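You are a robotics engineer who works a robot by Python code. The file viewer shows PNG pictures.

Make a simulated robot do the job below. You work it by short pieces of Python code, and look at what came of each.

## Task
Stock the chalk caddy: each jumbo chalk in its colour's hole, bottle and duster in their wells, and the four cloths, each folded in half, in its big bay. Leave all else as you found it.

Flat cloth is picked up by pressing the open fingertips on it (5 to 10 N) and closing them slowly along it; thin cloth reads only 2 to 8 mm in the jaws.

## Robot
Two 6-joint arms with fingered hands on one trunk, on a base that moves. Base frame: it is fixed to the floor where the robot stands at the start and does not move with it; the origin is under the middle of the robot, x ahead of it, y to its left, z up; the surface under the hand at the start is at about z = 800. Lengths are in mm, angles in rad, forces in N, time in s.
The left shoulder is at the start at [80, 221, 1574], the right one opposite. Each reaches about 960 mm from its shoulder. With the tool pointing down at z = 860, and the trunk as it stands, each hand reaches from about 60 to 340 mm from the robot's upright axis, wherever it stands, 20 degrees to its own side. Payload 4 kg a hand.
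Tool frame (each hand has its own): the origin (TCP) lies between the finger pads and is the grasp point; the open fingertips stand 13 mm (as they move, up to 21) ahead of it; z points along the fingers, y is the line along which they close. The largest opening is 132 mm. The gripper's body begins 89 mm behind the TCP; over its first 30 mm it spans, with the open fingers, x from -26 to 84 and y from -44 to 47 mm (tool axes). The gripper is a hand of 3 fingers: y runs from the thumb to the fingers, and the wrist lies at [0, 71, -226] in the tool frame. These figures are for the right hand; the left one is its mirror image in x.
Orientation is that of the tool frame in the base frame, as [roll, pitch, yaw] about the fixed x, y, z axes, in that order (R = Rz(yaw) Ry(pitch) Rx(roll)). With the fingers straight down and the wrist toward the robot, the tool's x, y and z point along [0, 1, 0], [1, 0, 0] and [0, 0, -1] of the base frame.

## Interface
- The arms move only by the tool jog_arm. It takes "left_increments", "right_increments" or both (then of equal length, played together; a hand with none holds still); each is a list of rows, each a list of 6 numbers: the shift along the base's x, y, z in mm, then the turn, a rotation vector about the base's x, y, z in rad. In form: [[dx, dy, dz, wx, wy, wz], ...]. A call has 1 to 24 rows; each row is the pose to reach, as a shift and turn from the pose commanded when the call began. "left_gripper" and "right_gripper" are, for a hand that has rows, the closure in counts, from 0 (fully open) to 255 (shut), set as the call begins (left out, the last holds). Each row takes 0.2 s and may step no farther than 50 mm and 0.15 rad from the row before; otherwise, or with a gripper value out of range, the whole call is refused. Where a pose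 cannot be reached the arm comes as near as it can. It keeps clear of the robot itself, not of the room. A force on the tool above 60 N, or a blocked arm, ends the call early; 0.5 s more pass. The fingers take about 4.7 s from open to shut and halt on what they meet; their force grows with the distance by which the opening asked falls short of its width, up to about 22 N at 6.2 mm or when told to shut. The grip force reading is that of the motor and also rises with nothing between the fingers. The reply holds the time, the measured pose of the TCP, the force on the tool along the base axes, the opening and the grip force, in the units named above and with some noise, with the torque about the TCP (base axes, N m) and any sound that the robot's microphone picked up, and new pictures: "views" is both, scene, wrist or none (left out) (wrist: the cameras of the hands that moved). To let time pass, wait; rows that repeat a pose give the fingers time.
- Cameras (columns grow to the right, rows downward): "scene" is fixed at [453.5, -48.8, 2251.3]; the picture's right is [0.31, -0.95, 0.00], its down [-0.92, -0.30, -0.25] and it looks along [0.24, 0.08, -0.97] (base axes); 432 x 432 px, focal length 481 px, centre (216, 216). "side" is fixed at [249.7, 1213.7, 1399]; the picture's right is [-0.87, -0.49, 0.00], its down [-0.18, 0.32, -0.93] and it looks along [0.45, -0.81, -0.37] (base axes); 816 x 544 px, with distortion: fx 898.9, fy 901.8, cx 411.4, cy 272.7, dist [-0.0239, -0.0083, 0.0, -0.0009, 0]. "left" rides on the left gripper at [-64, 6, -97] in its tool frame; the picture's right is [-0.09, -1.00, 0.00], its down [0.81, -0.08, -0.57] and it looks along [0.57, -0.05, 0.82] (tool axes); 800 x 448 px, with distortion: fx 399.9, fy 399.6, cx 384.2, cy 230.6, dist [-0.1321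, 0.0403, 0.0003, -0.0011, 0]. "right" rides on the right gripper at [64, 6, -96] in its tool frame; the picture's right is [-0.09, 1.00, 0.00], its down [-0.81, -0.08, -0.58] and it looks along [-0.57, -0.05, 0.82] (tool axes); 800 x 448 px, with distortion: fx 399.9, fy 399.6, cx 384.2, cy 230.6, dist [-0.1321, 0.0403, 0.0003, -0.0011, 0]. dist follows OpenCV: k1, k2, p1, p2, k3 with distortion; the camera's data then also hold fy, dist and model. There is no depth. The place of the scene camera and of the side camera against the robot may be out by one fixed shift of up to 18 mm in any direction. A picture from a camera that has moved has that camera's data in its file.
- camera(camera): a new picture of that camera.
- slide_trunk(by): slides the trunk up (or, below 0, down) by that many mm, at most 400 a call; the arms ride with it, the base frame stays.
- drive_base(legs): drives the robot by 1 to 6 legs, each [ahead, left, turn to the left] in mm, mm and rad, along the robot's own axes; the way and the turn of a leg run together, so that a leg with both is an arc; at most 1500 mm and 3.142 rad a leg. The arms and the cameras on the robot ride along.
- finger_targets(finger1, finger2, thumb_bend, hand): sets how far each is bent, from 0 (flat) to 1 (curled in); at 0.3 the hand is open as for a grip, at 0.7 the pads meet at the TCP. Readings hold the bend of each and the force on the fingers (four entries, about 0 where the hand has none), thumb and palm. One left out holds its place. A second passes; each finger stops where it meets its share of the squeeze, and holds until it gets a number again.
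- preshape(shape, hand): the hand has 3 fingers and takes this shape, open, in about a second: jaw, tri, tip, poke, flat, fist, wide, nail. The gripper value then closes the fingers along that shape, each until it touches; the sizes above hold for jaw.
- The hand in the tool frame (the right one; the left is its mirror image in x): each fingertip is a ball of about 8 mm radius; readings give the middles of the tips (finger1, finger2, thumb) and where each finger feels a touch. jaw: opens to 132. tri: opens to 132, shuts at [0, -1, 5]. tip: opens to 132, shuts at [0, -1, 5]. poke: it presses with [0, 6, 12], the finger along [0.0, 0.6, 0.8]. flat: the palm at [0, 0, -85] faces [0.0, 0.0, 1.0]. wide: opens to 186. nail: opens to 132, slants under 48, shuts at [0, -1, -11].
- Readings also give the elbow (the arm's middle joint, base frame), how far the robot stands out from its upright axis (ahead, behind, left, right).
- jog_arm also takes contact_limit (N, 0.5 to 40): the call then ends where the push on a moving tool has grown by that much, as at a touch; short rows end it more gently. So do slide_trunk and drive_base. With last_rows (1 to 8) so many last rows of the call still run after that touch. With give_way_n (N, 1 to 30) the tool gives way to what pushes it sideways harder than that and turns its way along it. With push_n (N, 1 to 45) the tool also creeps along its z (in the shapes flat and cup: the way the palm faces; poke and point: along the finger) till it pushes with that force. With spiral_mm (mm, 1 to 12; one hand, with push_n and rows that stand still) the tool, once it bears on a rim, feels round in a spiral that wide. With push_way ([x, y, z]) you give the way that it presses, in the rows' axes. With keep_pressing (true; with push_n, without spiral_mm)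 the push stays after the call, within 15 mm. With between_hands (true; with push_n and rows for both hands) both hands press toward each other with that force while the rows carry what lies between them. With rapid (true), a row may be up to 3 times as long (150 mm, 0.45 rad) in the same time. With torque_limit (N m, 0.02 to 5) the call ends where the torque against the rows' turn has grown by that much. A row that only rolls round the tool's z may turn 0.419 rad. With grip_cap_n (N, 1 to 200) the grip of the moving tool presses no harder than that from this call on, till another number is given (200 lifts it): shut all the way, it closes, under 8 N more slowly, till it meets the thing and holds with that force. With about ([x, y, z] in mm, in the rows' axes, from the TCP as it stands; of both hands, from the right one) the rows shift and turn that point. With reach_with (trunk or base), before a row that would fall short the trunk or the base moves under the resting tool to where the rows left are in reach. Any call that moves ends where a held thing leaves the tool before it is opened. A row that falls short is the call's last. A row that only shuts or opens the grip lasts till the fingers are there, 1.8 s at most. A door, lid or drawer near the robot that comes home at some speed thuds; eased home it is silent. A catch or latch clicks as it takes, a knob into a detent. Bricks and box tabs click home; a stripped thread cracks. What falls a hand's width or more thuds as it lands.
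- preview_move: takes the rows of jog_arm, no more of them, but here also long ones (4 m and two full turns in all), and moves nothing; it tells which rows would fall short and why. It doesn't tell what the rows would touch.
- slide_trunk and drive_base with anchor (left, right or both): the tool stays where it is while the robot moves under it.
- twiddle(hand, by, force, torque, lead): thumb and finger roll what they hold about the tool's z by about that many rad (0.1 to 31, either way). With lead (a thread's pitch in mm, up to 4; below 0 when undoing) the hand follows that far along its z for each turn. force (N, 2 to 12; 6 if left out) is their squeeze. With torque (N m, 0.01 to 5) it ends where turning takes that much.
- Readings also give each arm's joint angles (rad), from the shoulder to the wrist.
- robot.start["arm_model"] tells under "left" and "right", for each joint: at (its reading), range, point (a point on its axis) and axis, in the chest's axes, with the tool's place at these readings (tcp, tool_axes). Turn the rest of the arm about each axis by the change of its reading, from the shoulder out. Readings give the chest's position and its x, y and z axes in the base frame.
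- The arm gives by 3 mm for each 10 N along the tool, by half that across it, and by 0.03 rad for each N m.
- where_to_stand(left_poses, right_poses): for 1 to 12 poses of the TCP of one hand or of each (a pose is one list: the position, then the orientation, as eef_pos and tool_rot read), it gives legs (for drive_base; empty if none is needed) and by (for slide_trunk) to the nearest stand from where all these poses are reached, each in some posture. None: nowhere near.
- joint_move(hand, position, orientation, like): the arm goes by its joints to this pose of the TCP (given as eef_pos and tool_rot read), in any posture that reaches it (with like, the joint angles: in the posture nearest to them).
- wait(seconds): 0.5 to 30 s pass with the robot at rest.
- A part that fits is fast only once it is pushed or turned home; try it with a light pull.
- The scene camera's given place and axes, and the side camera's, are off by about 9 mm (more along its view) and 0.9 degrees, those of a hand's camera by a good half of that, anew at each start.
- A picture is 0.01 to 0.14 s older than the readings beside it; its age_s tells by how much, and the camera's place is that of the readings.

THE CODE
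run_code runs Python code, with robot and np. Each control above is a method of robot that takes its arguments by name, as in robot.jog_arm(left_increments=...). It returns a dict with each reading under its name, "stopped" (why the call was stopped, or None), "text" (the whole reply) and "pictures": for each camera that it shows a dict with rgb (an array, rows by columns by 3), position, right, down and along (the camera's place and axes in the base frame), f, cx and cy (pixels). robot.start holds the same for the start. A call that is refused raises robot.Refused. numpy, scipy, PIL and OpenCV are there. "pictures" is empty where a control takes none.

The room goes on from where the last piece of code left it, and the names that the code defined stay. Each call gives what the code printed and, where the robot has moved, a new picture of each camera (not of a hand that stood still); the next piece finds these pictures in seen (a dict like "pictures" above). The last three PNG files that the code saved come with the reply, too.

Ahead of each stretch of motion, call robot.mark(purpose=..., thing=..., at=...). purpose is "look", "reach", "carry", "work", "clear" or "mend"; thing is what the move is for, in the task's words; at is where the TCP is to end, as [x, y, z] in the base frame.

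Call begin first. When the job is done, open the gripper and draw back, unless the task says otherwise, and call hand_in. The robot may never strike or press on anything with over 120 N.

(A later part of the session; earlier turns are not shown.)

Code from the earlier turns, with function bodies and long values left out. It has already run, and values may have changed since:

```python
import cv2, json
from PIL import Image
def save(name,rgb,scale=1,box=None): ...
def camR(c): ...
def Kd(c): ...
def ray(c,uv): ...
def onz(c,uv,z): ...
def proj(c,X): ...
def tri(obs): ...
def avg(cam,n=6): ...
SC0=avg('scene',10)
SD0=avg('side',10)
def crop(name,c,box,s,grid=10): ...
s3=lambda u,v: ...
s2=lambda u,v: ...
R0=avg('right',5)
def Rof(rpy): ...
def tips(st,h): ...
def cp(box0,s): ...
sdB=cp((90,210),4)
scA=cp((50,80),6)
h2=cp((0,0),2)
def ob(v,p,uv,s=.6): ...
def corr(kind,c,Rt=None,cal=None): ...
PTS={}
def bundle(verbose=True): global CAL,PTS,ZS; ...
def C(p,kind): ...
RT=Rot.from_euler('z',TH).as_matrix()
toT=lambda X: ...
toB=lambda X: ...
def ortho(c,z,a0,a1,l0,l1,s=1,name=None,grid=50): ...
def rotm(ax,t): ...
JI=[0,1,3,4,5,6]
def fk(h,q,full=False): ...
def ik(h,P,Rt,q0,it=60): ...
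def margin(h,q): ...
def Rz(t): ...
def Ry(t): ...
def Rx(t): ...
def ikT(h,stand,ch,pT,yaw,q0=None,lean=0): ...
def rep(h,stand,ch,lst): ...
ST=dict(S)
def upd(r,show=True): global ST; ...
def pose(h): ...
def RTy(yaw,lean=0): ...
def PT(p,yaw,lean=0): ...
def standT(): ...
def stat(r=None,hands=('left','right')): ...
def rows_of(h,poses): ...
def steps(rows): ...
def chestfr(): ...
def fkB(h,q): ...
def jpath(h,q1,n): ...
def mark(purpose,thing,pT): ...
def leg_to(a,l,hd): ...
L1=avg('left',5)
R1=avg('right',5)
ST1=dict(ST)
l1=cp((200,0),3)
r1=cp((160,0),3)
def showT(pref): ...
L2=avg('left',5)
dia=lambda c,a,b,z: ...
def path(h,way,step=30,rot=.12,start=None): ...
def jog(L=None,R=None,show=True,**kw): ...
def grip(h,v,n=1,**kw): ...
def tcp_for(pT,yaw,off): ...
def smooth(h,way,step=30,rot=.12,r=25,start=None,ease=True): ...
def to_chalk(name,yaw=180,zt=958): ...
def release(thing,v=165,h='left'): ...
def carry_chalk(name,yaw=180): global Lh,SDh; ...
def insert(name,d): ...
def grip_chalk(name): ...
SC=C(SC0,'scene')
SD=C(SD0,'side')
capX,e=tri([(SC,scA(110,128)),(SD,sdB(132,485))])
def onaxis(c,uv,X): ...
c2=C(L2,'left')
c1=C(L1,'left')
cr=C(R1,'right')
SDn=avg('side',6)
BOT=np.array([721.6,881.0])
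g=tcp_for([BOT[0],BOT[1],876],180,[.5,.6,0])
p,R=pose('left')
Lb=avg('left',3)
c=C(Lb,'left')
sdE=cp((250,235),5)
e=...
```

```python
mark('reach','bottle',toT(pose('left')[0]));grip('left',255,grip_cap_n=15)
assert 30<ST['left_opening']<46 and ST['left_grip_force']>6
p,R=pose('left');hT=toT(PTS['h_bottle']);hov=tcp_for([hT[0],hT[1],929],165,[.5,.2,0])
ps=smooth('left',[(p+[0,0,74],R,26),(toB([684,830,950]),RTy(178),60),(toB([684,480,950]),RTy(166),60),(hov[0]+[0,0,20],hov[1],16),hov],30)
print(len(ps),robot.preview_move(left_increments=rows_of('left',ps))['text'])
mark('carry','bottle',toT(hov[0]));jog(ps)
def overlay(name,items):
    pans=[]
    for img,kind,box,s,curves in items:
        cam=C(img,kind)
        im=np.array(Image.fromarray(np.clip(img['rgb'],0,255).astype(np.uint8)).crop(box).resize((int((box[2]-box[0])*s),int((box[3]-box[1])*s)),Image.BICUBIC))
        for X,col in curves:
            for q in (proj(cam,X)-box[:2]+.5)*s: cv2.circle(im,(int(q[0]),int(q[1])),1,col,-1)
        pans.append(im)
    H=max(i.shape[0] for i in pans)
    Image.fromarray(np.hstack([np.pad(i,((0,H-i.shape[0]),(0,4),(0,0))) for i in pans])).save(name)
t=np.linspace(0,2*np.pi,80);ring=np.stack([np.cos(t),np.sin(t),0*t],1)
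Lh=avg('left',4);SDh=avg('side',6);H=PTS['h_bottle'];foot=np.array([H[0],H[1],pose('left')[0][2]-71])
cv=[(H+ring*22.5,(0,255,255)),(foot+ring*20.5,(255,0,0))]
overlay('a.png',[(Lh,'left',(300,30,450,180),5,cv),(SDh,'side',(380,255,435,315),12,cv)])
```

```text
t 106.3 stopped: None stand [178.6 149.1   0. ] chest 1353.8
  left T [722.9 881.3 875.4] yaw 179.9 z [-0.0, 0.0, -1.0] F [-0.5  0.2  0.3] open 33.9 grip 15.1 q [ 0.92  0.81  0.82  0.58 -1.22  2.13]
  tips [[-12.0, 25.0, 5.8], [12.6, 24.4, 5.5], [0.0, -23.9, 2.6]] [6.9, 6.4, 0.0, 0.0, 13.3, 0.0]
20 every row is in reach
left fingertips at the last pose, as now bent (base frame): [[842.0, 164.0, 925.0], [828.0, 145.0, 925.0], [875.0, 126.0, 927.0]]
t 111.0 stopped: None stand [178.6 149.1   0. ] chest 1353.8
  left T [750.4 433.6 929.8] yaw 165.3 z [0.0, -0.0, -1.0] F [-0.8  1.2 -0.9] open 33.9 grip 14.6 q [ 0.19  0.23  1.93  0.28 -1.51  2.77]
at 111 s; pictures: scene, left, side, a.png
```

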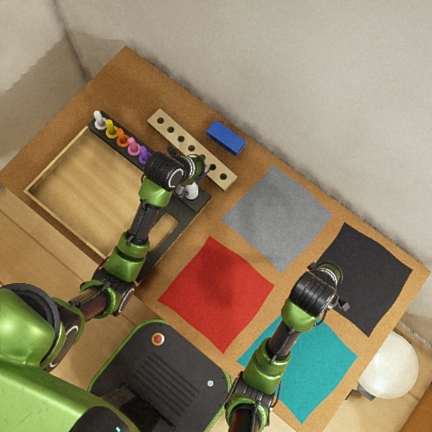

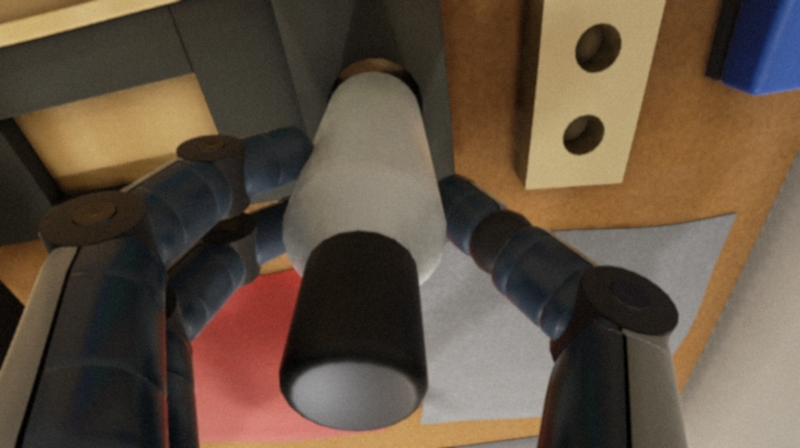

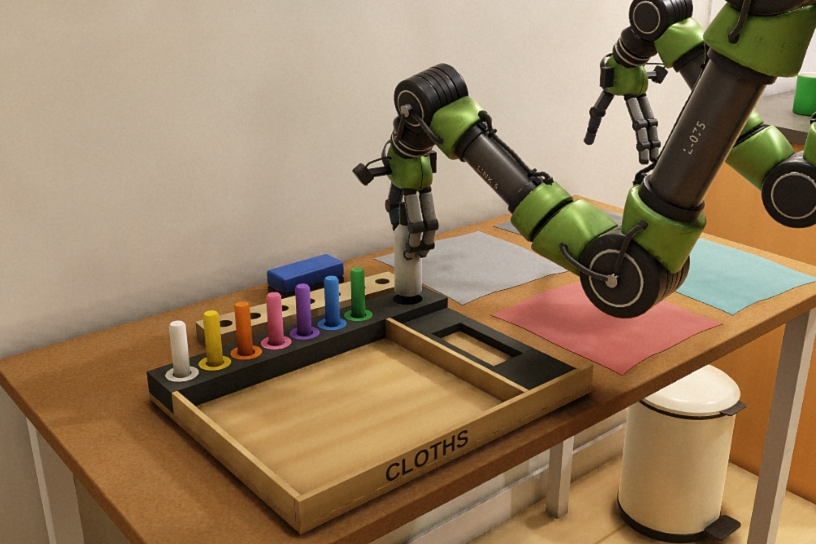

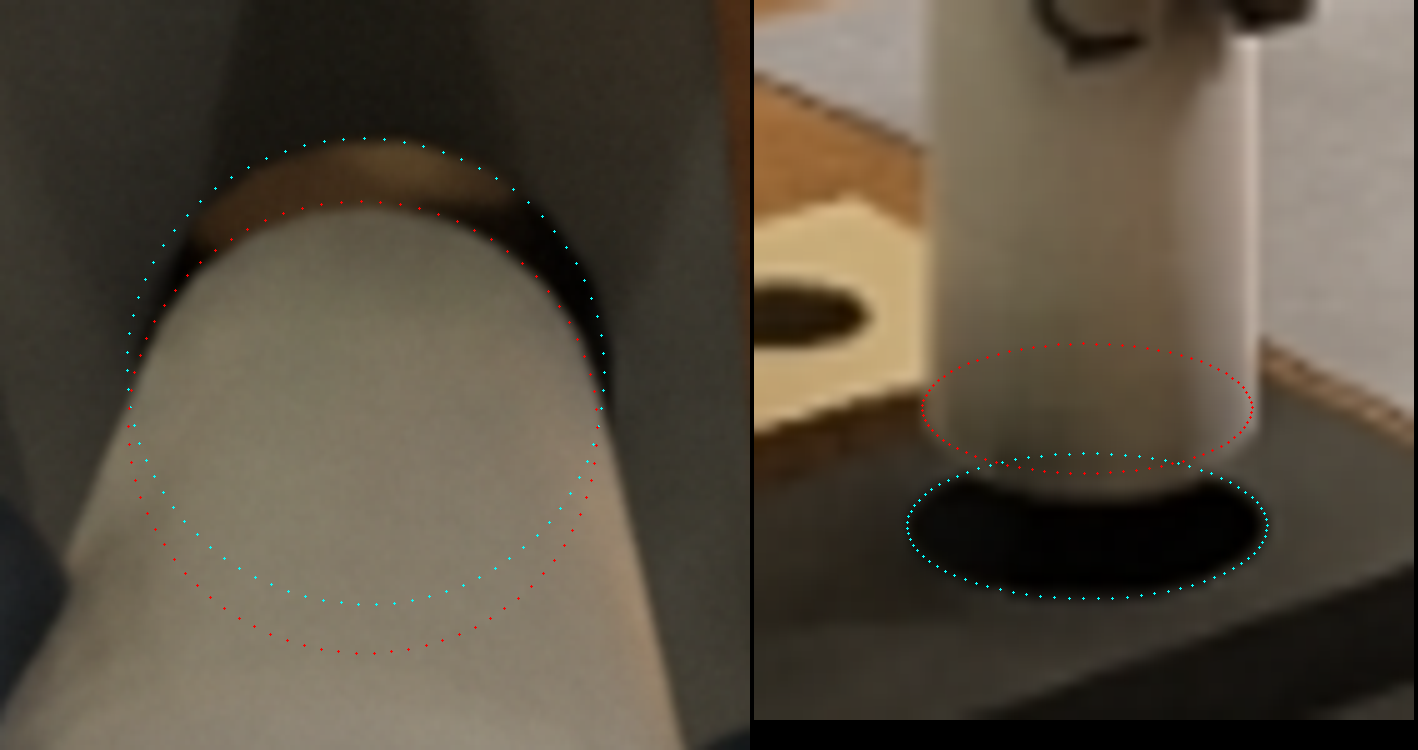

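```python
p,R=pose('left');dT=toB([0,.5,0]);z0=p[2]
mark('carry','bottle',toT(np.array([p[0],p[1],886])))
r=jog([(np.array([p[0],p[1],z])+dT,R) for z in (z0-7,z0-15,z0-25,894,889,886,884,882,880)],contact_limit=5)
assert ST['left_eef_pos'][2]<891
release('bottle',130)
crop('a.png',SC0,(360,270,432,370),10,10);crop('b.png',SD0,(380,380,700,544),4,20)
def tool_pt(img,st_pose,uv,xplane):
    c=C(img,'left');p,R=st_pose;o=R.T@(c['position']-p);v=R.T@ray(c,uv);return o+v*(xplane-o[0])/v[0]
ps1=(np.array(ST1['left_eef_pos']),Rof(ST1['left_tool_rot']))
print('thumb knuckle, open 48',[tool_pt(L1,ps1,uv,-11) for uv in ((651,302),(701,327))],'open 77',[tool_pt(L1,ps1,uv,-11) for uv in ((681,311),(732,338))])
```

```text
t 113.8 stopped: stopped in row 8 (left hand): the force on the tool changed by as much as was asked; the commanded pose now lies on the row's line, as far along as the tool got stand [178.6 149.1   0. ] chest 1353.8
  left T [750.8 434.2 888.1] yaw 165.3 z [0.0, -0.0, -1.0] F [-0.1  0.4  1.3] open 33.1 grip 15.4 q [ 0.19  0.18  1.86  0.28 -1.4   2.74]
t 115.1 stopped: None stand [178.6 149.1   0. ] chest 1353.8
  left T [750.5 434.4 888.1] yaw 165.3 z [0.0, -0.0, -1.0] F [-0.6  0.2  0.8] open 63.5 grip 0.1 q [ 0.19  0.18  1.86  0.29 -1.4   2.74]
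  tips [[-11.2, 40.3, 5.4], [11.9, 39.9, 5.3], [-0.6, -40.9, 4.2]] [0.0, 0.1, 0.0, 0.0, 0.0, 0.1]
thumb knuckle, open 48 [array([-11.  , -54.08, -48.64]), array([-11.  , -61.07, -54.81])] open 77 [array([-11.  , -59.43, -50.82]), array([-11.  , -65.91, -57.29])]
at 115 s; pictures: scene, left, side, a.png, b.png
```

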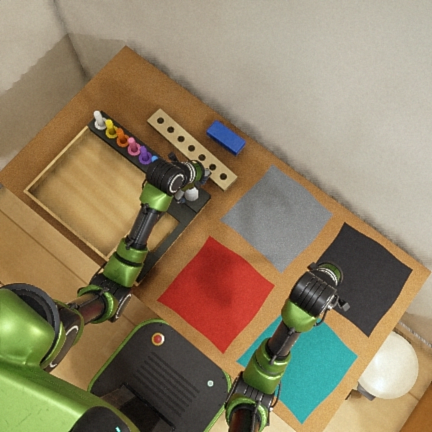

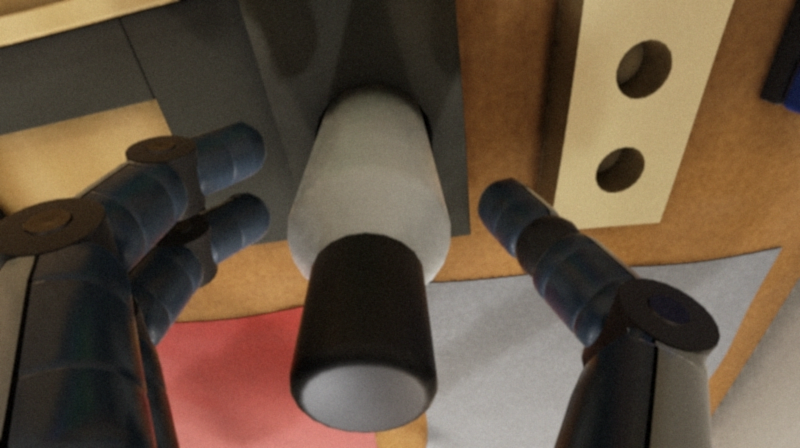

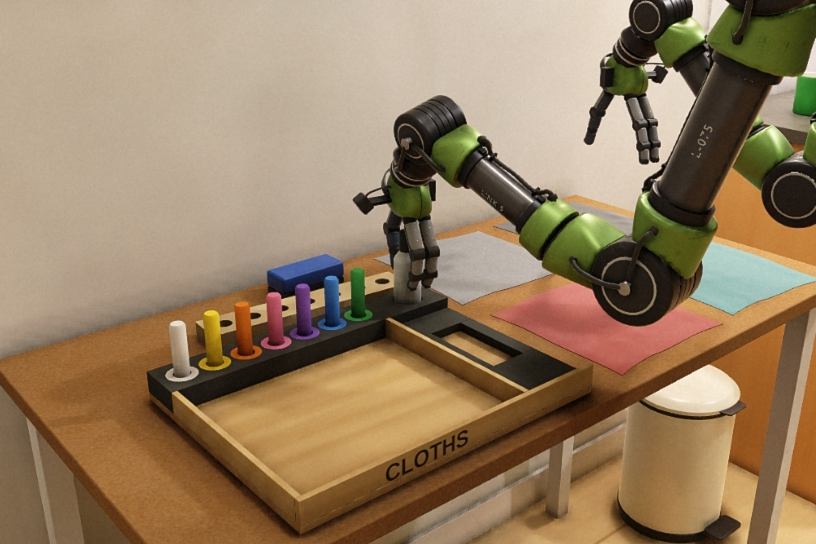

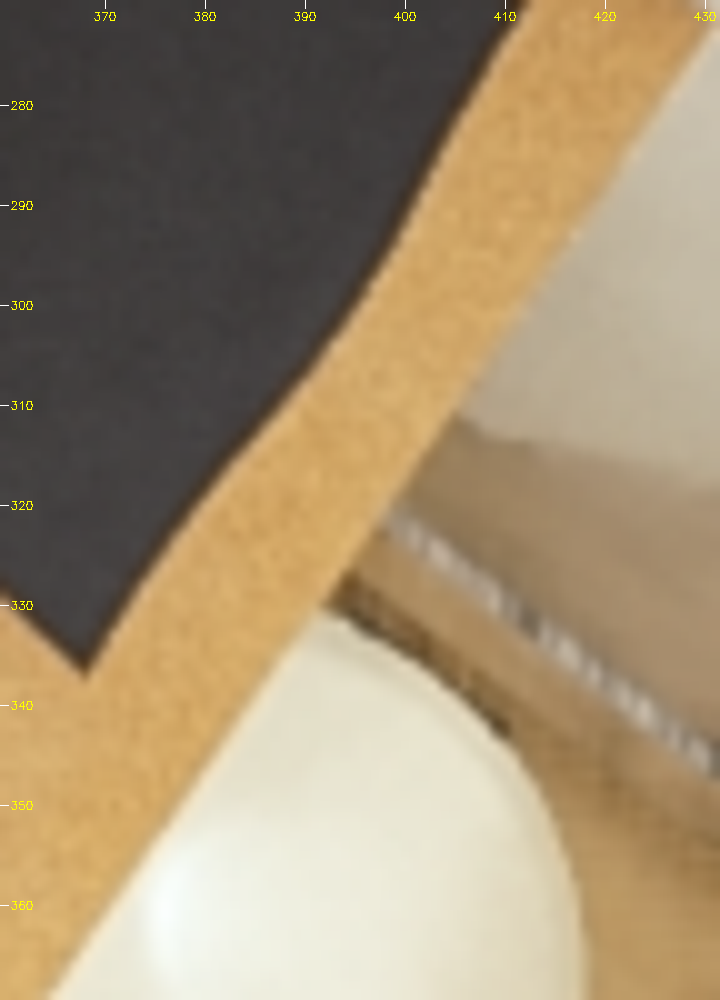

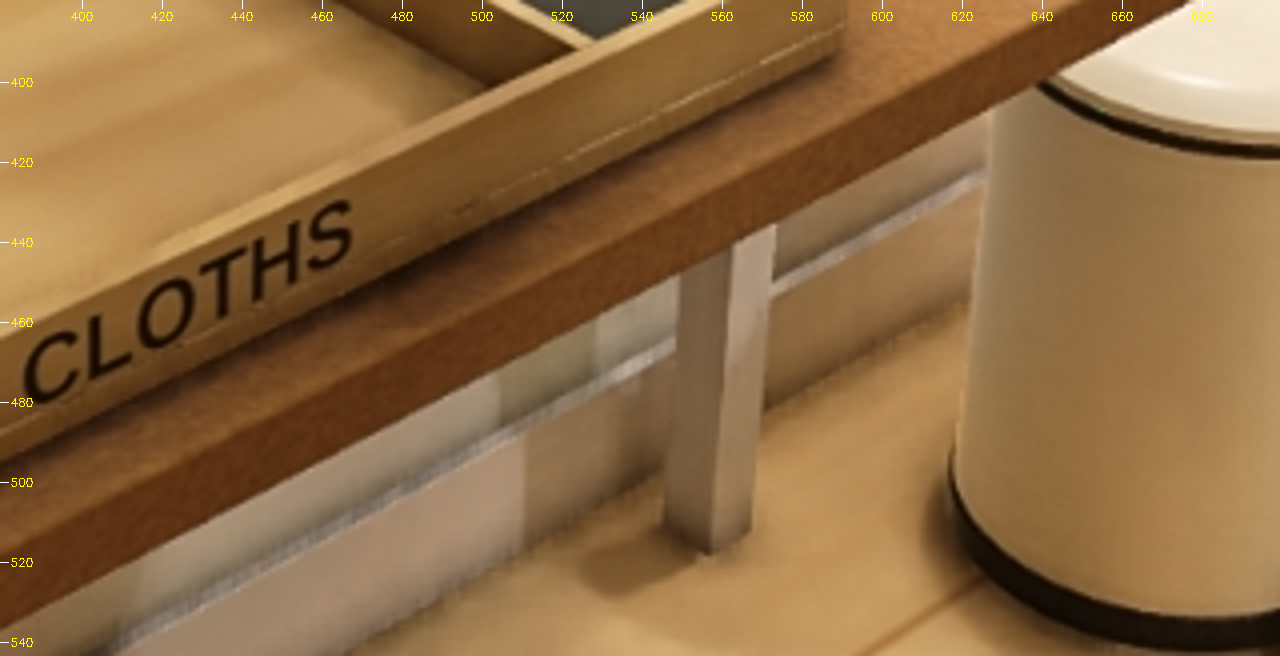

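```python
a_=cp((360,270),10);b_=cp((380,380),4)
def az(obs):
    A=[];b=[]
    for c,uv in obs:
        v=toT(ray(c,uv));o=toT(c['position']);n=np.array([v[2],-v[0]]);n/=np.linalg.norm(n);A.append(n);b.append(n@o[[0,2]])
    x=np.linalg.lstsq(np.array(A),np.array(b),rcond=None)[0];return x,np.array(A)@x-b
print('skirt top back',az([(SC,a_(402,510)),(SC,a_(716,752)),(SD,b_(120,632)),(SD,b_(672,334)),(SD,b_(980,166))]))
print('skirt top front',az([(SC,a_(384,530)),(SC,a_(716,780)),(SD,b_(128,646)),(SD,b_(672,350)),(SD,b_(980,180))]))
print('floor',[toT(onz(SD,b_(*p),0)) for p in ((400,625),(660,472),(770,410),(960,303))],toT(onz(SC,a_(350,575),0)),toT(onz(SC,a_(716,850),0)))
print('leg',toT(onz(SD,b_(712,555),0)),toT(onz(SD,b_(665,528),0)),toT(onz(SD,b_(752,532),0)))
print('counter corner',toT(tri([(SD,(698,112)),(C(R0,'right'),(448,400))])[0]))
```

```text
skirt top back (array([1041.09,  100.78]), array([ 0.3 , -0.3 ,  0.15, -0.23,  0.07]))
skirt top front (array([1030.24,   99.96]), array([-0.76,  0.76, -0.07, -0.34,  0.41]))
floor [array([1036.53,  -27.33,    0.  ]), array([1039.07, -258.89,    0.  ]), array([1038.15, -363.84,    0.  ]), array([1036.21, -559.1 ,    0.  ])] [1030.41 -504.42    0.  ] [1032.78 -700.69    0.  ]
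leg [ 961.32 -220.66    0.  ] [ 998.08 -218.47    0.  ] [ 960.58 -256.88    0.  ]
counter corner [ 633.09   -5.63 1071.41]
at 115 s; pictures: none, as the robot has not moved
```

```python
DUS=np.array([967.8,470.4]);p,R=pose('left');g=tcp_for([DUS[0]-1,DUS[1],833],181,[.3,-.4,0])
ps=smooth('left',[(np.array([p[0],p[1],1000]),R,34),(toB([935,466,965]),RTy(175),70),(g[0]+[0,0,55],RTy(180.5),30),(g[0]+[0,0,25],g[1]),g],30)
print(len(ps),robot.preview_move(left_increments=rows_of('left',ps))['text'])
print(np.array([toT(x[0]) for x in ps]).round())
q=np.array(ST['left_joint angles']);c,A=chestfr()
for P,R_ in ps:
    q,e=ik('left',A.T@(P-c),A.T@R_,q);print(q[JI],round(e,4))
```

```text
15 every row is in reach
left fingertips at the last pose, as now bent (base frame): [[1037.0, 123.0, 827.0], [1029.0, 100.0, 827.0], [1109.0, 84.0, 828.0]]
[[751. 434. 903.]
 [751. 434. 933.]
 [751. 434. 962.]
 [759. 436. 990.]
 [787. 441. 993.]
 [816. 446. 988.]
 [844. 450. 982.]
 [873. 455. 977.]
 [901. 460. 969.]
 [927. 465. 955.]
 [947. 468. 934.]
 [959. 470. 906.]
 [966. 471. 878.]
 [966. 471. 848.]
 [966. 471. 833.]]
[ 0.19  0.21  1.87  0.28 -1.44  2.75] 0.0
[ 0.19  0.24  1.92  0.28 -1.51  2.77] 0.0
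[ 0.19  0.28  1.96  0.28 -1.59  2.8 ] 0.0
[ 0.19  0.34  1.96  0.28 -1.65  2.82] 0.0
[ 0.18  0.41  1.87  0.26 -1.62  2.84] 0.0
[ 0.18  0.46  1.76  0.24 -1.56  2.85] 0.0
[ 0.17  0.52  1.64  0.22 -1.5   2.86] 0.0
[ 0.17  0.59  1.51  0.2  -1.43  2.87] 0.0
[ 0.17  0.65  1.37  0.19 -1.35  2.88] 0.0
[ 0.16  0.71  1.21  0.17 -1.25  2.9 ] 0.0001
[ 0.16  0.76  1.06  0.15 -1.14  2.92] 0.0001
[ 0.15  0.8   0.92  0.13 -1.03  2.94] 0.0001
[ 0.15  0.83  0.77  0.12 -0.91  2.96] 0.0
[ 0.15  0.86  0.64  0.12 -0.8   2.95] 0.0
[ 0.15  0.88  0.55  0.13 -0.74  2.94] 0.0001
at 115 s; pictures: scene, side
```

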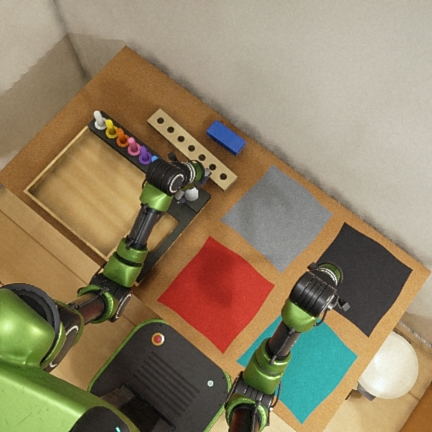

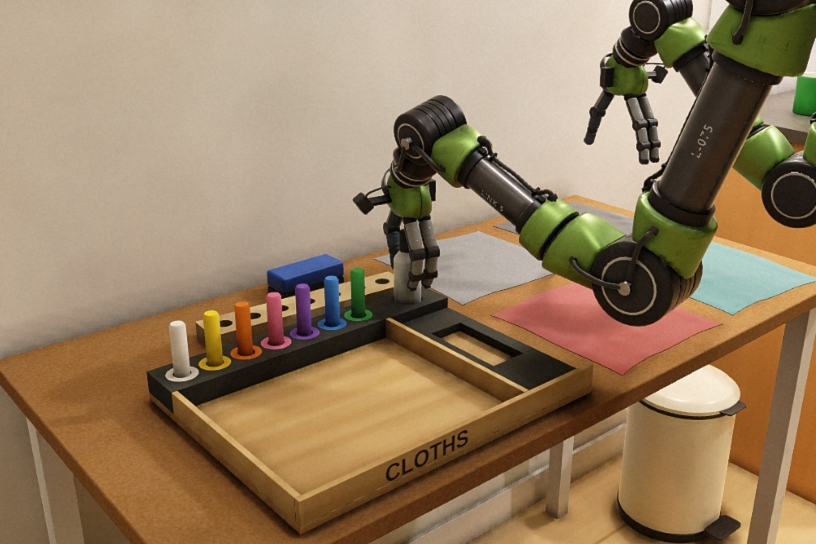

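```python
ps=smooth('left',[(np.array([p[0],p[1],1000]),R,34),(toB([935,466,965]),RTy(175),70),(g[0]+[0,0,65],RTy(180.5),30),(g[0]+[0,0,30],g[1])],30)
mark('reach','duster',toT(g[0]));jog(ps)
Ld=avg('left',4);SDd=avg('side',5)
def rect(cT,da,dl,z,yaw=0,n=20):
    c=np.array([[1,1],[1,-1],[-1,-1],[-1,1],[1,1]])*[da/2,dl/2];P=np.vstack([np.linspace(a,b,n) for a,b in zip(c[:-1],c[1:])])@Rz(np.radians(yaw))[:2,:2].T+cT
    return toB(np.column_stack([P,np.full(len(P),z)]))
cv=[(rect(DUS,51,120,837,1),(255,255,0))]
overlay('a.png',[(Ld,'left',(220,0,560,360),3,cv),(SDd,'side',(240,160,370,310),5,cv)])
```

```text
t 118.5 stopped: None stand [178.6 149.1   0. ] chest 1353.8
  left T [966.8 471.1 862.4] yaw -179.2 z [-0.002, -0.002, -1.0] F [-0.5  0.5  0.3] open 63.8 grip 0.1 q [ 0.15  0.81  0.77  0.12 -0.89  2.96]
at 118 s; pictures: scene, left, side, a.png
```

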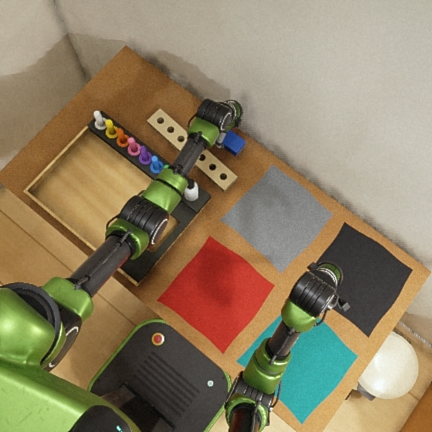

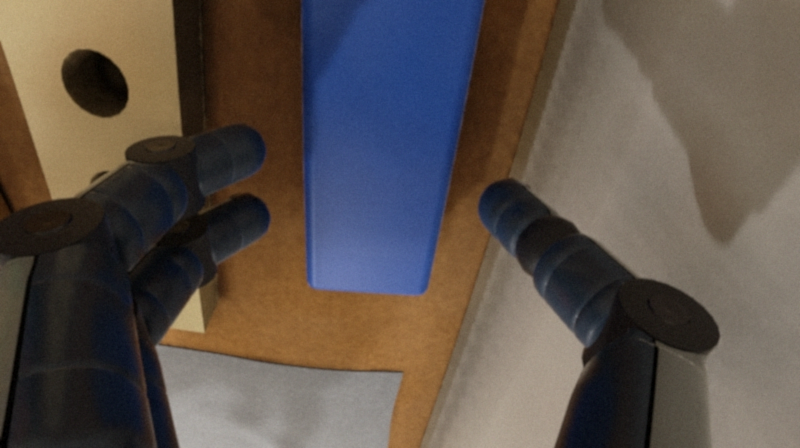

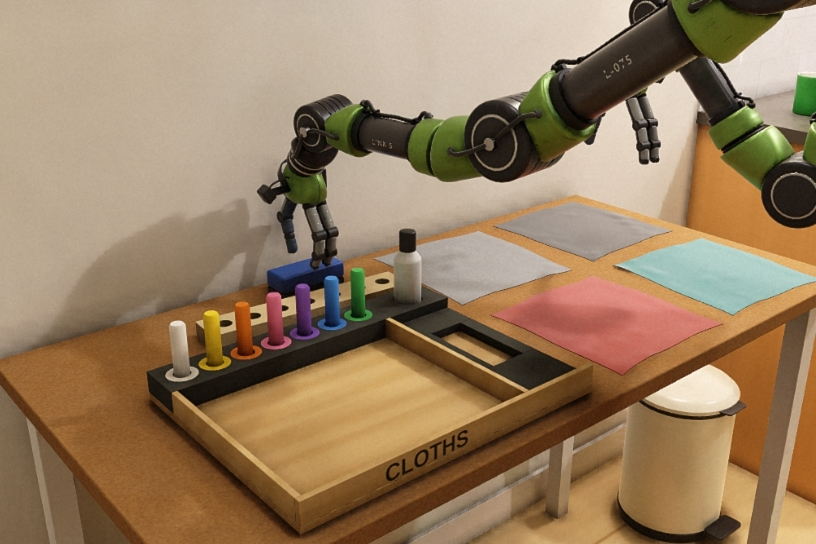

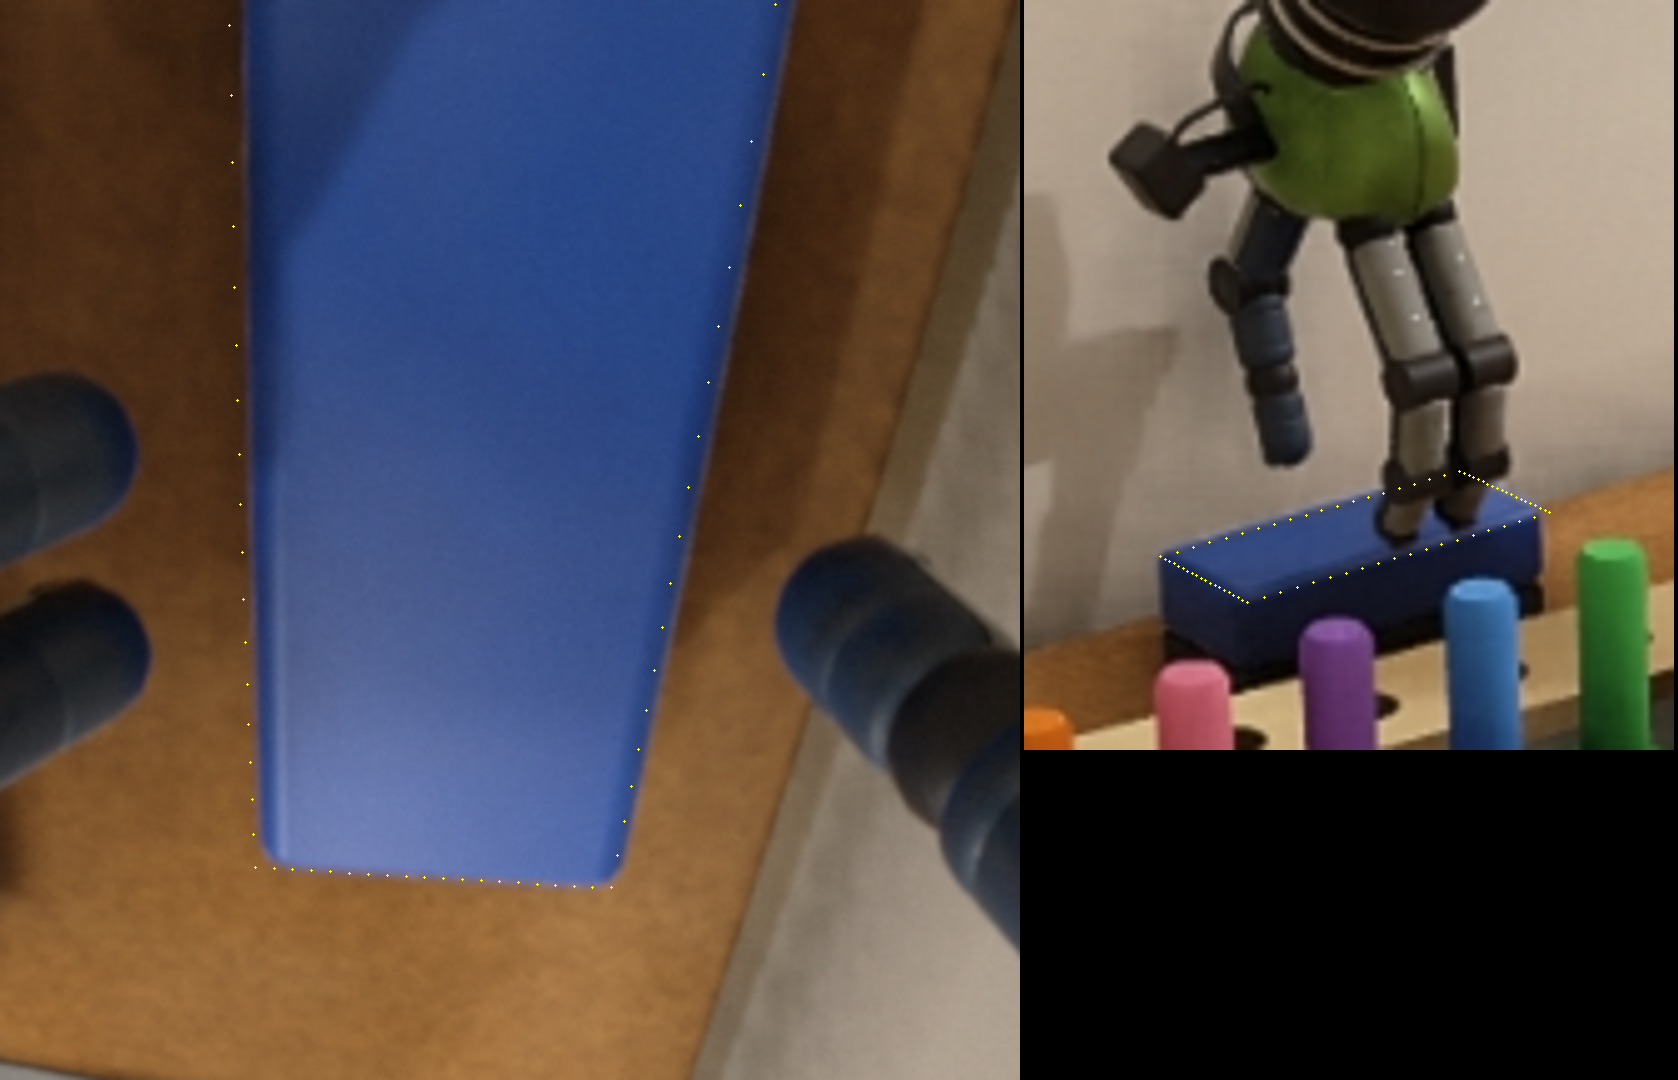

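```python
DUS=np.array([968.9,470.4]);g=tcp_for([DUS[0],DUS[1],832.5],180.8,[.3,-.4,0])
mark('reach','duster',toT(g[0]));jog(smooth('left',[g],14))
grip('left',255,grip_cap_n=15)
p,R=pose('left');print('duster centre in tool',R.T@(toB([DUS[0],DUS[1],832.5])-p))
for ch in (1354,1420,1460,1500):
    print(ch);rep('left',(178.6,149.1,0),ch,[('dwell',(600.6,434.6,845),90),('dwellup',(600.6,434.6,900),90),('mid',(720,345,930),130)])
v=toT(ray(SD,(697,130)));o=toT(SD['position']);print('counter at wall',o+v*(1043-o[0])/v[0],'scene',[toT(onz(SC,(402,431),z)) for z in (0,100)])
```

```text
t 119.8 stopped: None stand [178.6 149.1   0. ] chest 1353.8
  left T [968.4 470.5 832.7] yaw -179.2 z [-0.002, -0.002, -1.0] F [-0.6 -0.1  0.9] open 63.8 grip 0.0 q [ 0.15  0.85  0.61  0.13 -0.77  2.94]
t 121.2 stopped: None stand [178.6 149.1   0. ] chest 1353.8
  left T [968.3 470.4 832.3] yaw -179.2 z [-0.002, -0.002, -1.0] F [-0.9  0.1  0.5] open 48.1 grip 15.0 q [ 0.15  0.85  0.62  0.13 -0.77  2.94]
  tips [[-11.5, 31.7, 5.1], [12.0, 32.7, 5.0], [0.4, -31.4, 3.2]] [7.5, 7.3, 0.0, 0.1, 14.6, 0.0]
duster centre in tool [ 0.06 -0.6  -0.2 ]
1354
dwell    l 90 BAD [ 0.38 -0.01  1.96  0.76 -2.01  1.54] m0.00 [287. 383. 979.]
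dwellup  l 90 BAD [ 0.39  0.05  2.07  0.85 -2.01  1.69] m0.00 [307. 391. 982.]
mid      l 130 OK  [ 0.07  0.2   1.96  0.55 -1.69  2.4 ] m0.32 [365. 377. 995.]
1420
dwell    l 90 OK  [ 0.38 -0.04  1.79  0.7  -1.96  1.4 ] m0.05 [ 276.  378. 1044.]
dwellup  l 90 BAD [ 0.38 -0.01  1.93  0.75 -2.01  1.52] m0.00 [ 284.  382. 1045.]
mid      l 130 OK  [ 0.07  0.13  1.85  0.55 -1.53  2.3 ] m0.48 [ 341.  376. 1054.]
1460
dwell    l 90 OK  [ 0.38 -0.04  1.68  0.67 -1.87  1.32] m0.14 [ 276.  378. 1084.]
dwellup  l 90 OK  [ 0.38 -0.03  1.83  0.71 -1.99  1.43] m0.02 [ 278.  379. 1085.]
mid      l 130 OK  [ 0.07  0.11  1.76  0.55 -1.43  2.24] m0.57 [ 332.  375. 1092.]
1500
dwell    l 90 OK  [ 0.38 -0.03  1.55  0.65 -1.77  1.25] m0.23 [ 279.  380. 1125.]
dwellup  l 90 OK  [ 0.38 -0.04  1.72  0.68 -1.9   1.35] m0.11 [ 275.  378. 1124.]
mid      l 130 OK  [ 0.07  0.09  1.66  0.56 -1.34  2.18] m0.67 [ 327.  375. 1131.]
counter at wall [1043.   -755.94  871.54] scene [array([ 681.45, -771.94,    0.  ]), array([ 670.57, -732.15,  100.  ])]
at 121 s; pictures: scene, left, side
```

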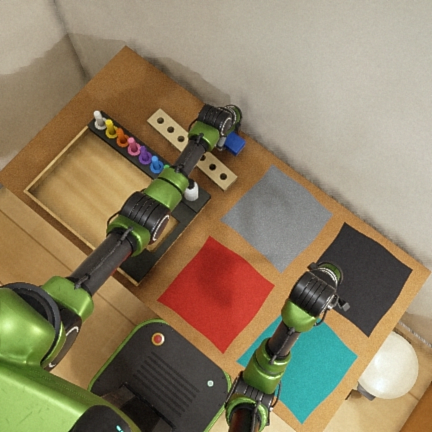

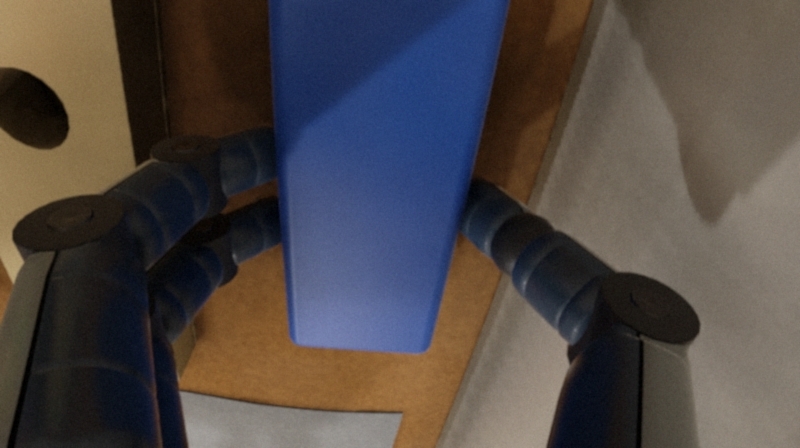

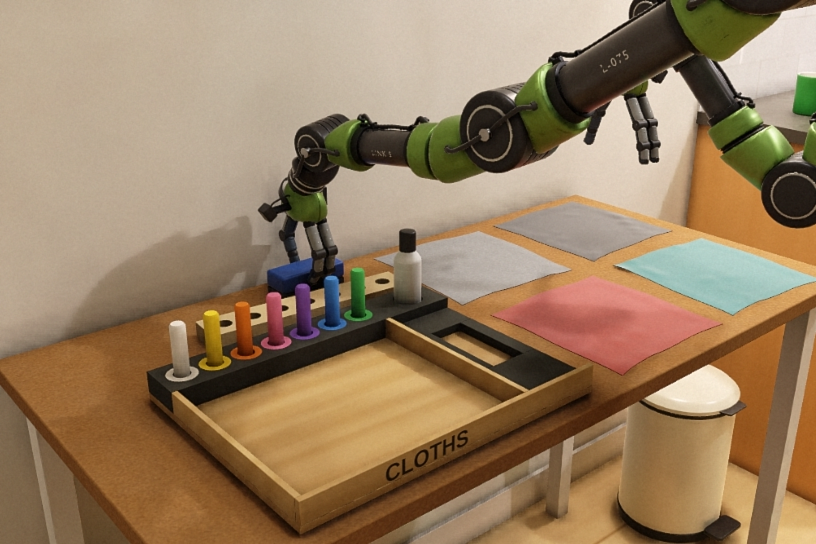

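```python
WELL=np.array([600.6,434.6]);DOFF=np.array([.1,0,0])
mark('carry','duster',[968,470,1012])
upd(robot.slide_trunk(by=180))
p,R=pose('left');hov=tcp_for([WELL[0],WELL[1],868],89.8,DOFF)
ps=smooth('left',[(toB([760,445,1016]),RTy(140),80),(toB([655,436,1008]),RTy(112),60),(hov[0]+[0,0,60],RTy(91),45),hov],34,.14)
print(len(ps),robot.preview_move(left_increments=rows_of('left',ps))['text'])
def chk(h,ps):
    q=np.array(ST[h+'_joint angles']);c,A=chestfr()
    for P,R_ in ps:
        q,e=ik(h,A.T@(P-c),A.T@R_,q);Rt=RT.T@R_;print(toT(P).round(),round(np.degrees(np.arctan2(Rt[1,1],Rt[0,1]))),q[JI],round(e,3))
chk('left',ps)
```

```text
t 124.2 stopped: None stand [178.6 149.1   0. ] chest 1533.5
  left T [ 969.6  470.6 1011. ] yaw -179.2 z [-0.002, -0.002, -1.0] F [-1.   0.5 -0.1] open 48.1 grip 14.9 q [ 0.15  0.85  0.6   0.13 -0.77  2.94]
  right T [ 716.5    1.1 1192.7] yaw 169.9 z [-0.011, -0.002, -1.0] F [ 0.6  0.2 -0.3] open 131.9 grip 0.0 q [-0.21  0.29  2.15 -0.25 -1.78 -2.89]
16 every row is in reach
left fingertips at the last pose, as now bent (base frame): [[737.0, 220.0, 864.0], [714.0, 228.0, 864.0], [703.0, 165.0, 866.0]]
[ 954.  469. 1011.] 178 [ 0.16  0.79  0.71  0.18 -0.83  2.87] 0.0
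[ 922.  465. 1012.] 172 [ 0.17  0.66  0.96  0.25 -0.96  2.75] 0.0
[ 891.  461. 1013.] 165 [ 0.19  0.55  1.14  0.32 -1.07  2.63] 0.0
[ 859.  457. 1014.] 159 [ 0.2   0.47  1.28  0.39 -1.16  2.53] 0.0
[ 828.  453. 1014.] 153 [ 0.22  0.39  1.41  0.45 -1.25  2.43] 0.0
[ 796.  449. 1015.] 147 [ 0.24  0.31  1.52  0.5  -1.34  2.33] 0.0
[ 764.  446. 1015.] 140 [ 0.26  0.25  1.61  0.56 -1.43  2.23] 0.0
[ 733.  443. 1014.] 133 [ 0.28  0.19  1.69  0.61 -1.53  2.12] 0.0
[ 704.  440. 1012.] 125 [ 0.3   0.13  1.76  0.66 -1.62  2.01] 0.0
[ 676.  438. 1008.] 118 [ 0.32  0.08  1.8   0.7  -1.71  1.89] 0.0
[652. 436. 995.] 110 [ 0.34  0.04  1.82  0.72 -1.78  1.76] 0.0
[631. 435. 972.] 103 [ 0.36  0.    1.79  0.72 -1.83  1.61] 0.0
[614. 435. 946.] 96 [ 0.37 -0.03  1.75  0.7  -1.85  1.46] 0.0
[604. 435. 916.] 92 [ 0.37 -0.04  1.67  0.68 -1.84  1.35] 0.0
[601. 435. 884.] 90 [ 0.37 -0.03  1.57  0.66 -1.78  1.26] 0.0
[601. 435. 868.] 90 [ 0.37 -0.02  1.52  0.65 -1.75  1.23] 0.0
at 124 s; pictures: scene, right, left, side
```

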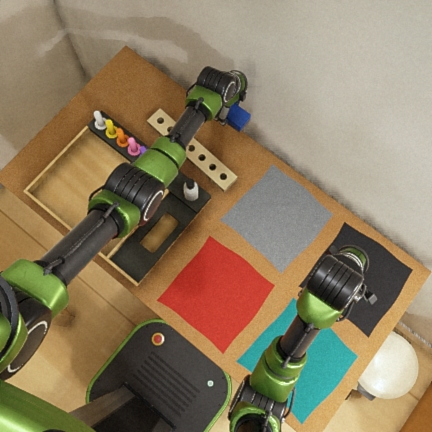

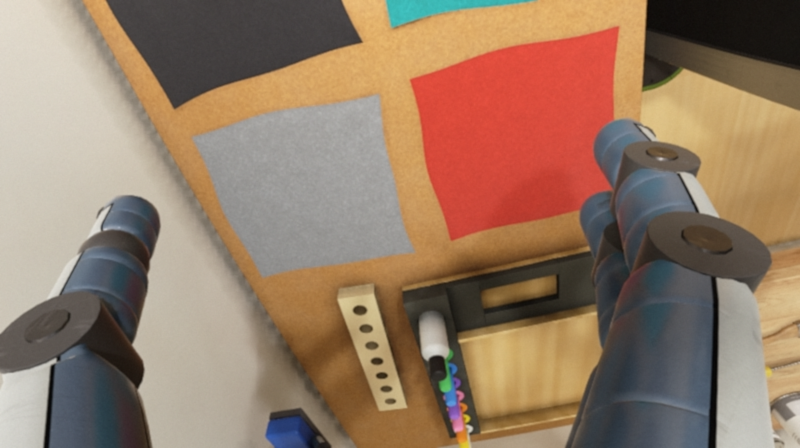

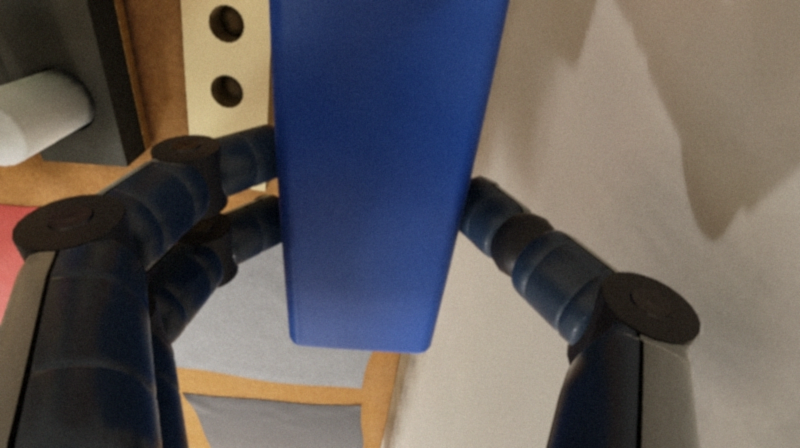

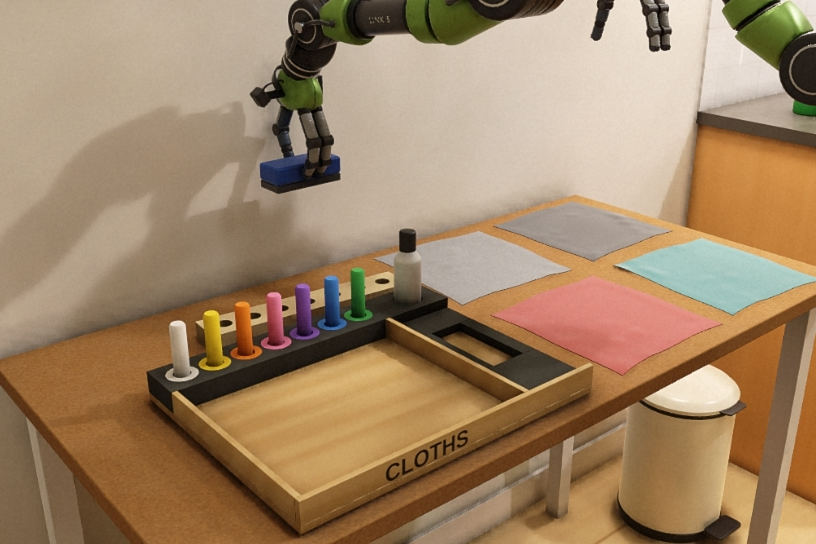

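```python
mark('carry','duster',toT(hov[0]));jog(ps)
Ld=avg('left',4);SDd=avg('side',5);SCd=avg('scene',5);z=pose('left')[0][2]
cv=[(rect(WELL,125,55.5,826.3,-.2),(0,255,255)),(rect(WELL,120,51,z-30.3,-.2),(255,0,0)),(rect(WELL,120,51,z+4.5,-.2),(255,255,0))]
overlay('a.png',[(Ld,'left',(220,0,560,400),2.2,cv),(SDd,'side',(415,270,540,380),7,cv)])
```

```text
t 128.3 stopped: None stand [178.6 149.1   0. ] chest 1533.6
  left T [599.1 434.5 869.8] yaw 89.9 z [0.005, -0.007, -1.0] F [-0.3 -0.1 -0.6] open 48.1 grip 15.6 q [ 0.38 -0.04  1.54  0.66 -1.76  1.22]
at 128 s; pictures: scene, left, side, a.png
```

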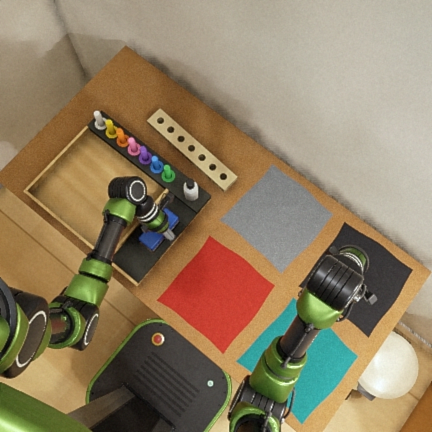

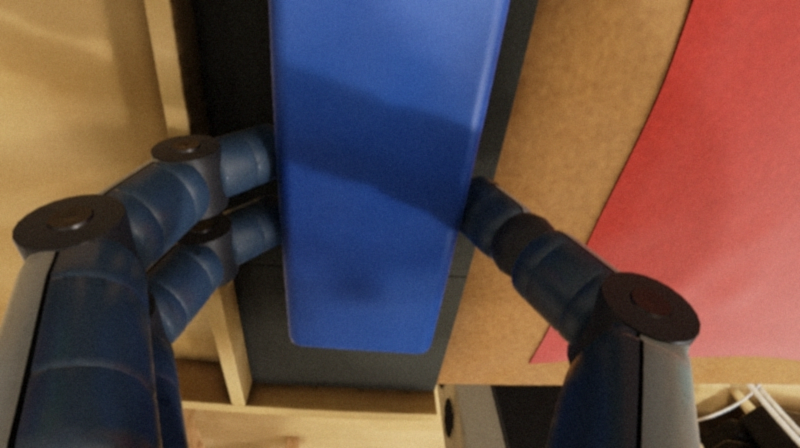

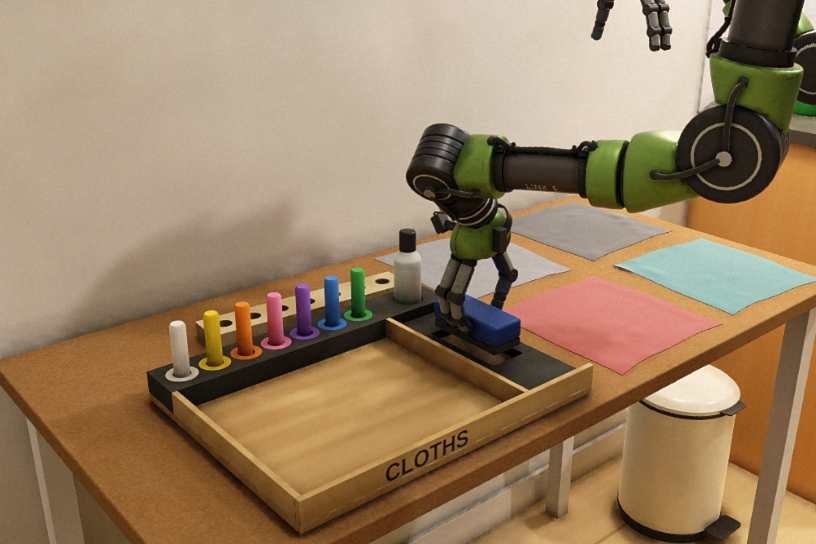

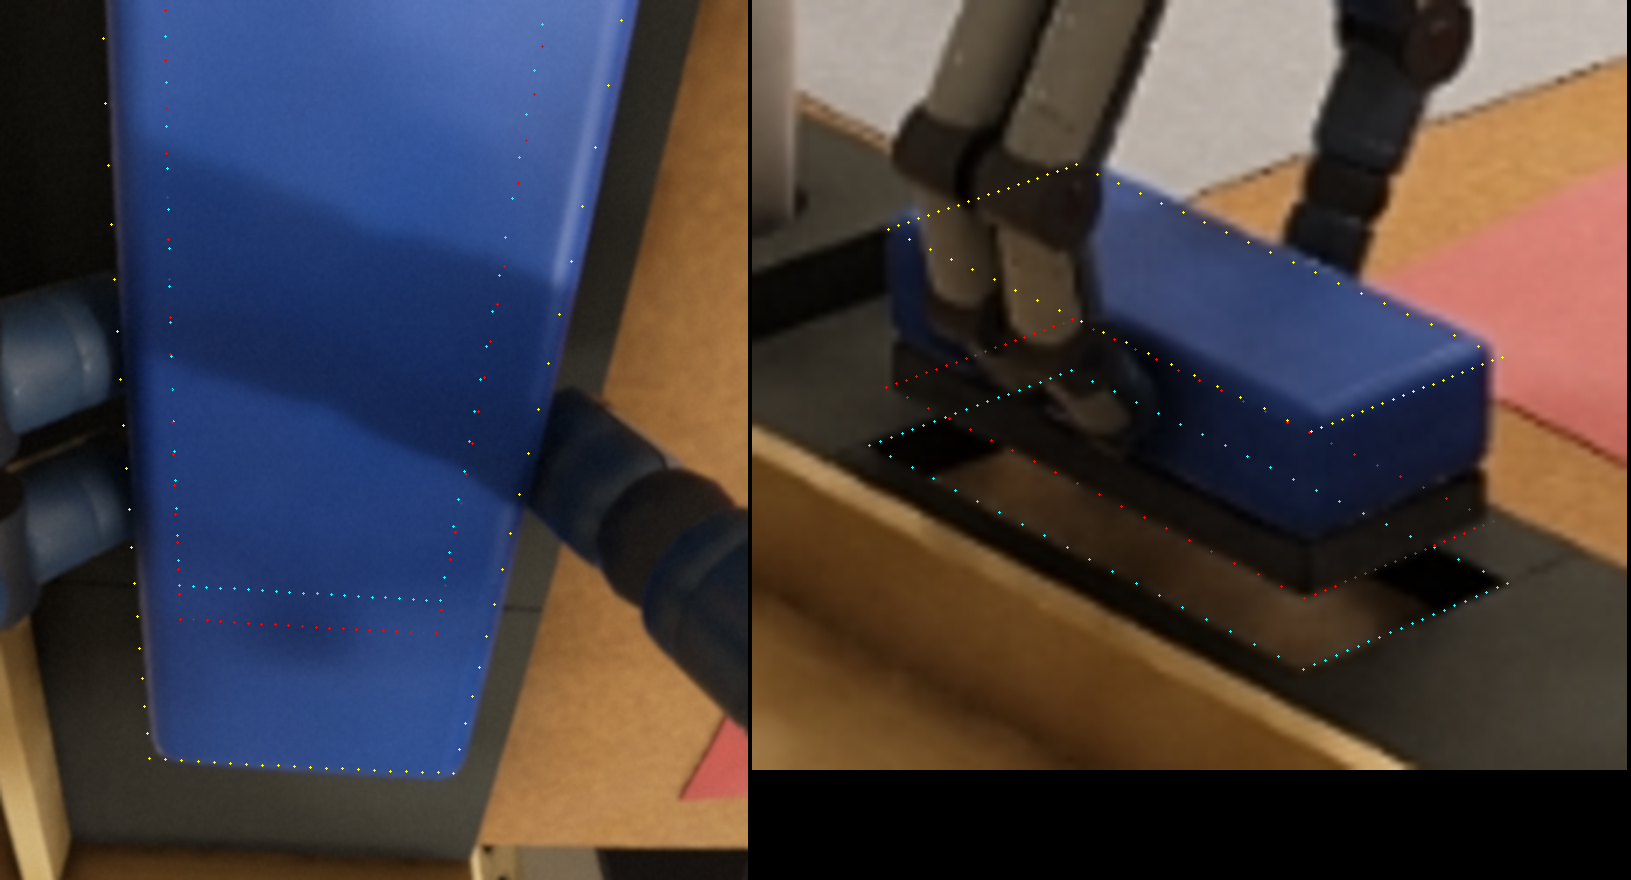

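```python
p,R=pose('left');dT=toB([.5,.7,0]);z0=p[2];R=RTy(89.8)
mark('carry','duster',toT(np.array([p[0],p[1],844])))
r=jog([(np.array([p[0],p[1],z])+dT,R) for z in (z0-6,z0-12,853,849,846,844,842,840)],contact_limit=5)
assert ST['left_eef_pos'][2]<849
release('duster',130)
```

```text
t 130.6 stopped: stopped in row 8 (left hand): the force on the tool changed by as much as was asked; the commanded pose now lies on the row's line, as far along as the tool got stand [178.6 149.2   0. ] chest 1533.5
  left T [599.7 435.4 844.8] yaw 89.9 z [-0.002, -0.0, -1.0] F [-1.5  0.9  0.3] open 48.1 grip 14.8 q [ 0.38 -0.02  1.45  0.65 -1.7   1.19]
t 131.8 stopped: None stand [178.6 149.1   0. ] chest 1533.6
  left T [599.6 435.2 844.8] yaw 89.9 z [-0.002, -0.002, -1.0] F [-1.   0.8  0.3] open 63.2 grip 0.0 q [ 0.38 -0.02  1.45  0.65 -1.7   1.18]
  tips [[-12.0, 39.9, 4.9], [11.9, 40.1, 5.0], [0.3, -41.4, 4.0]] [0.0, 0.0, 0.0, 0.0, 0.1, 0.0]
at 132 s; pictures: scene, left, side
```

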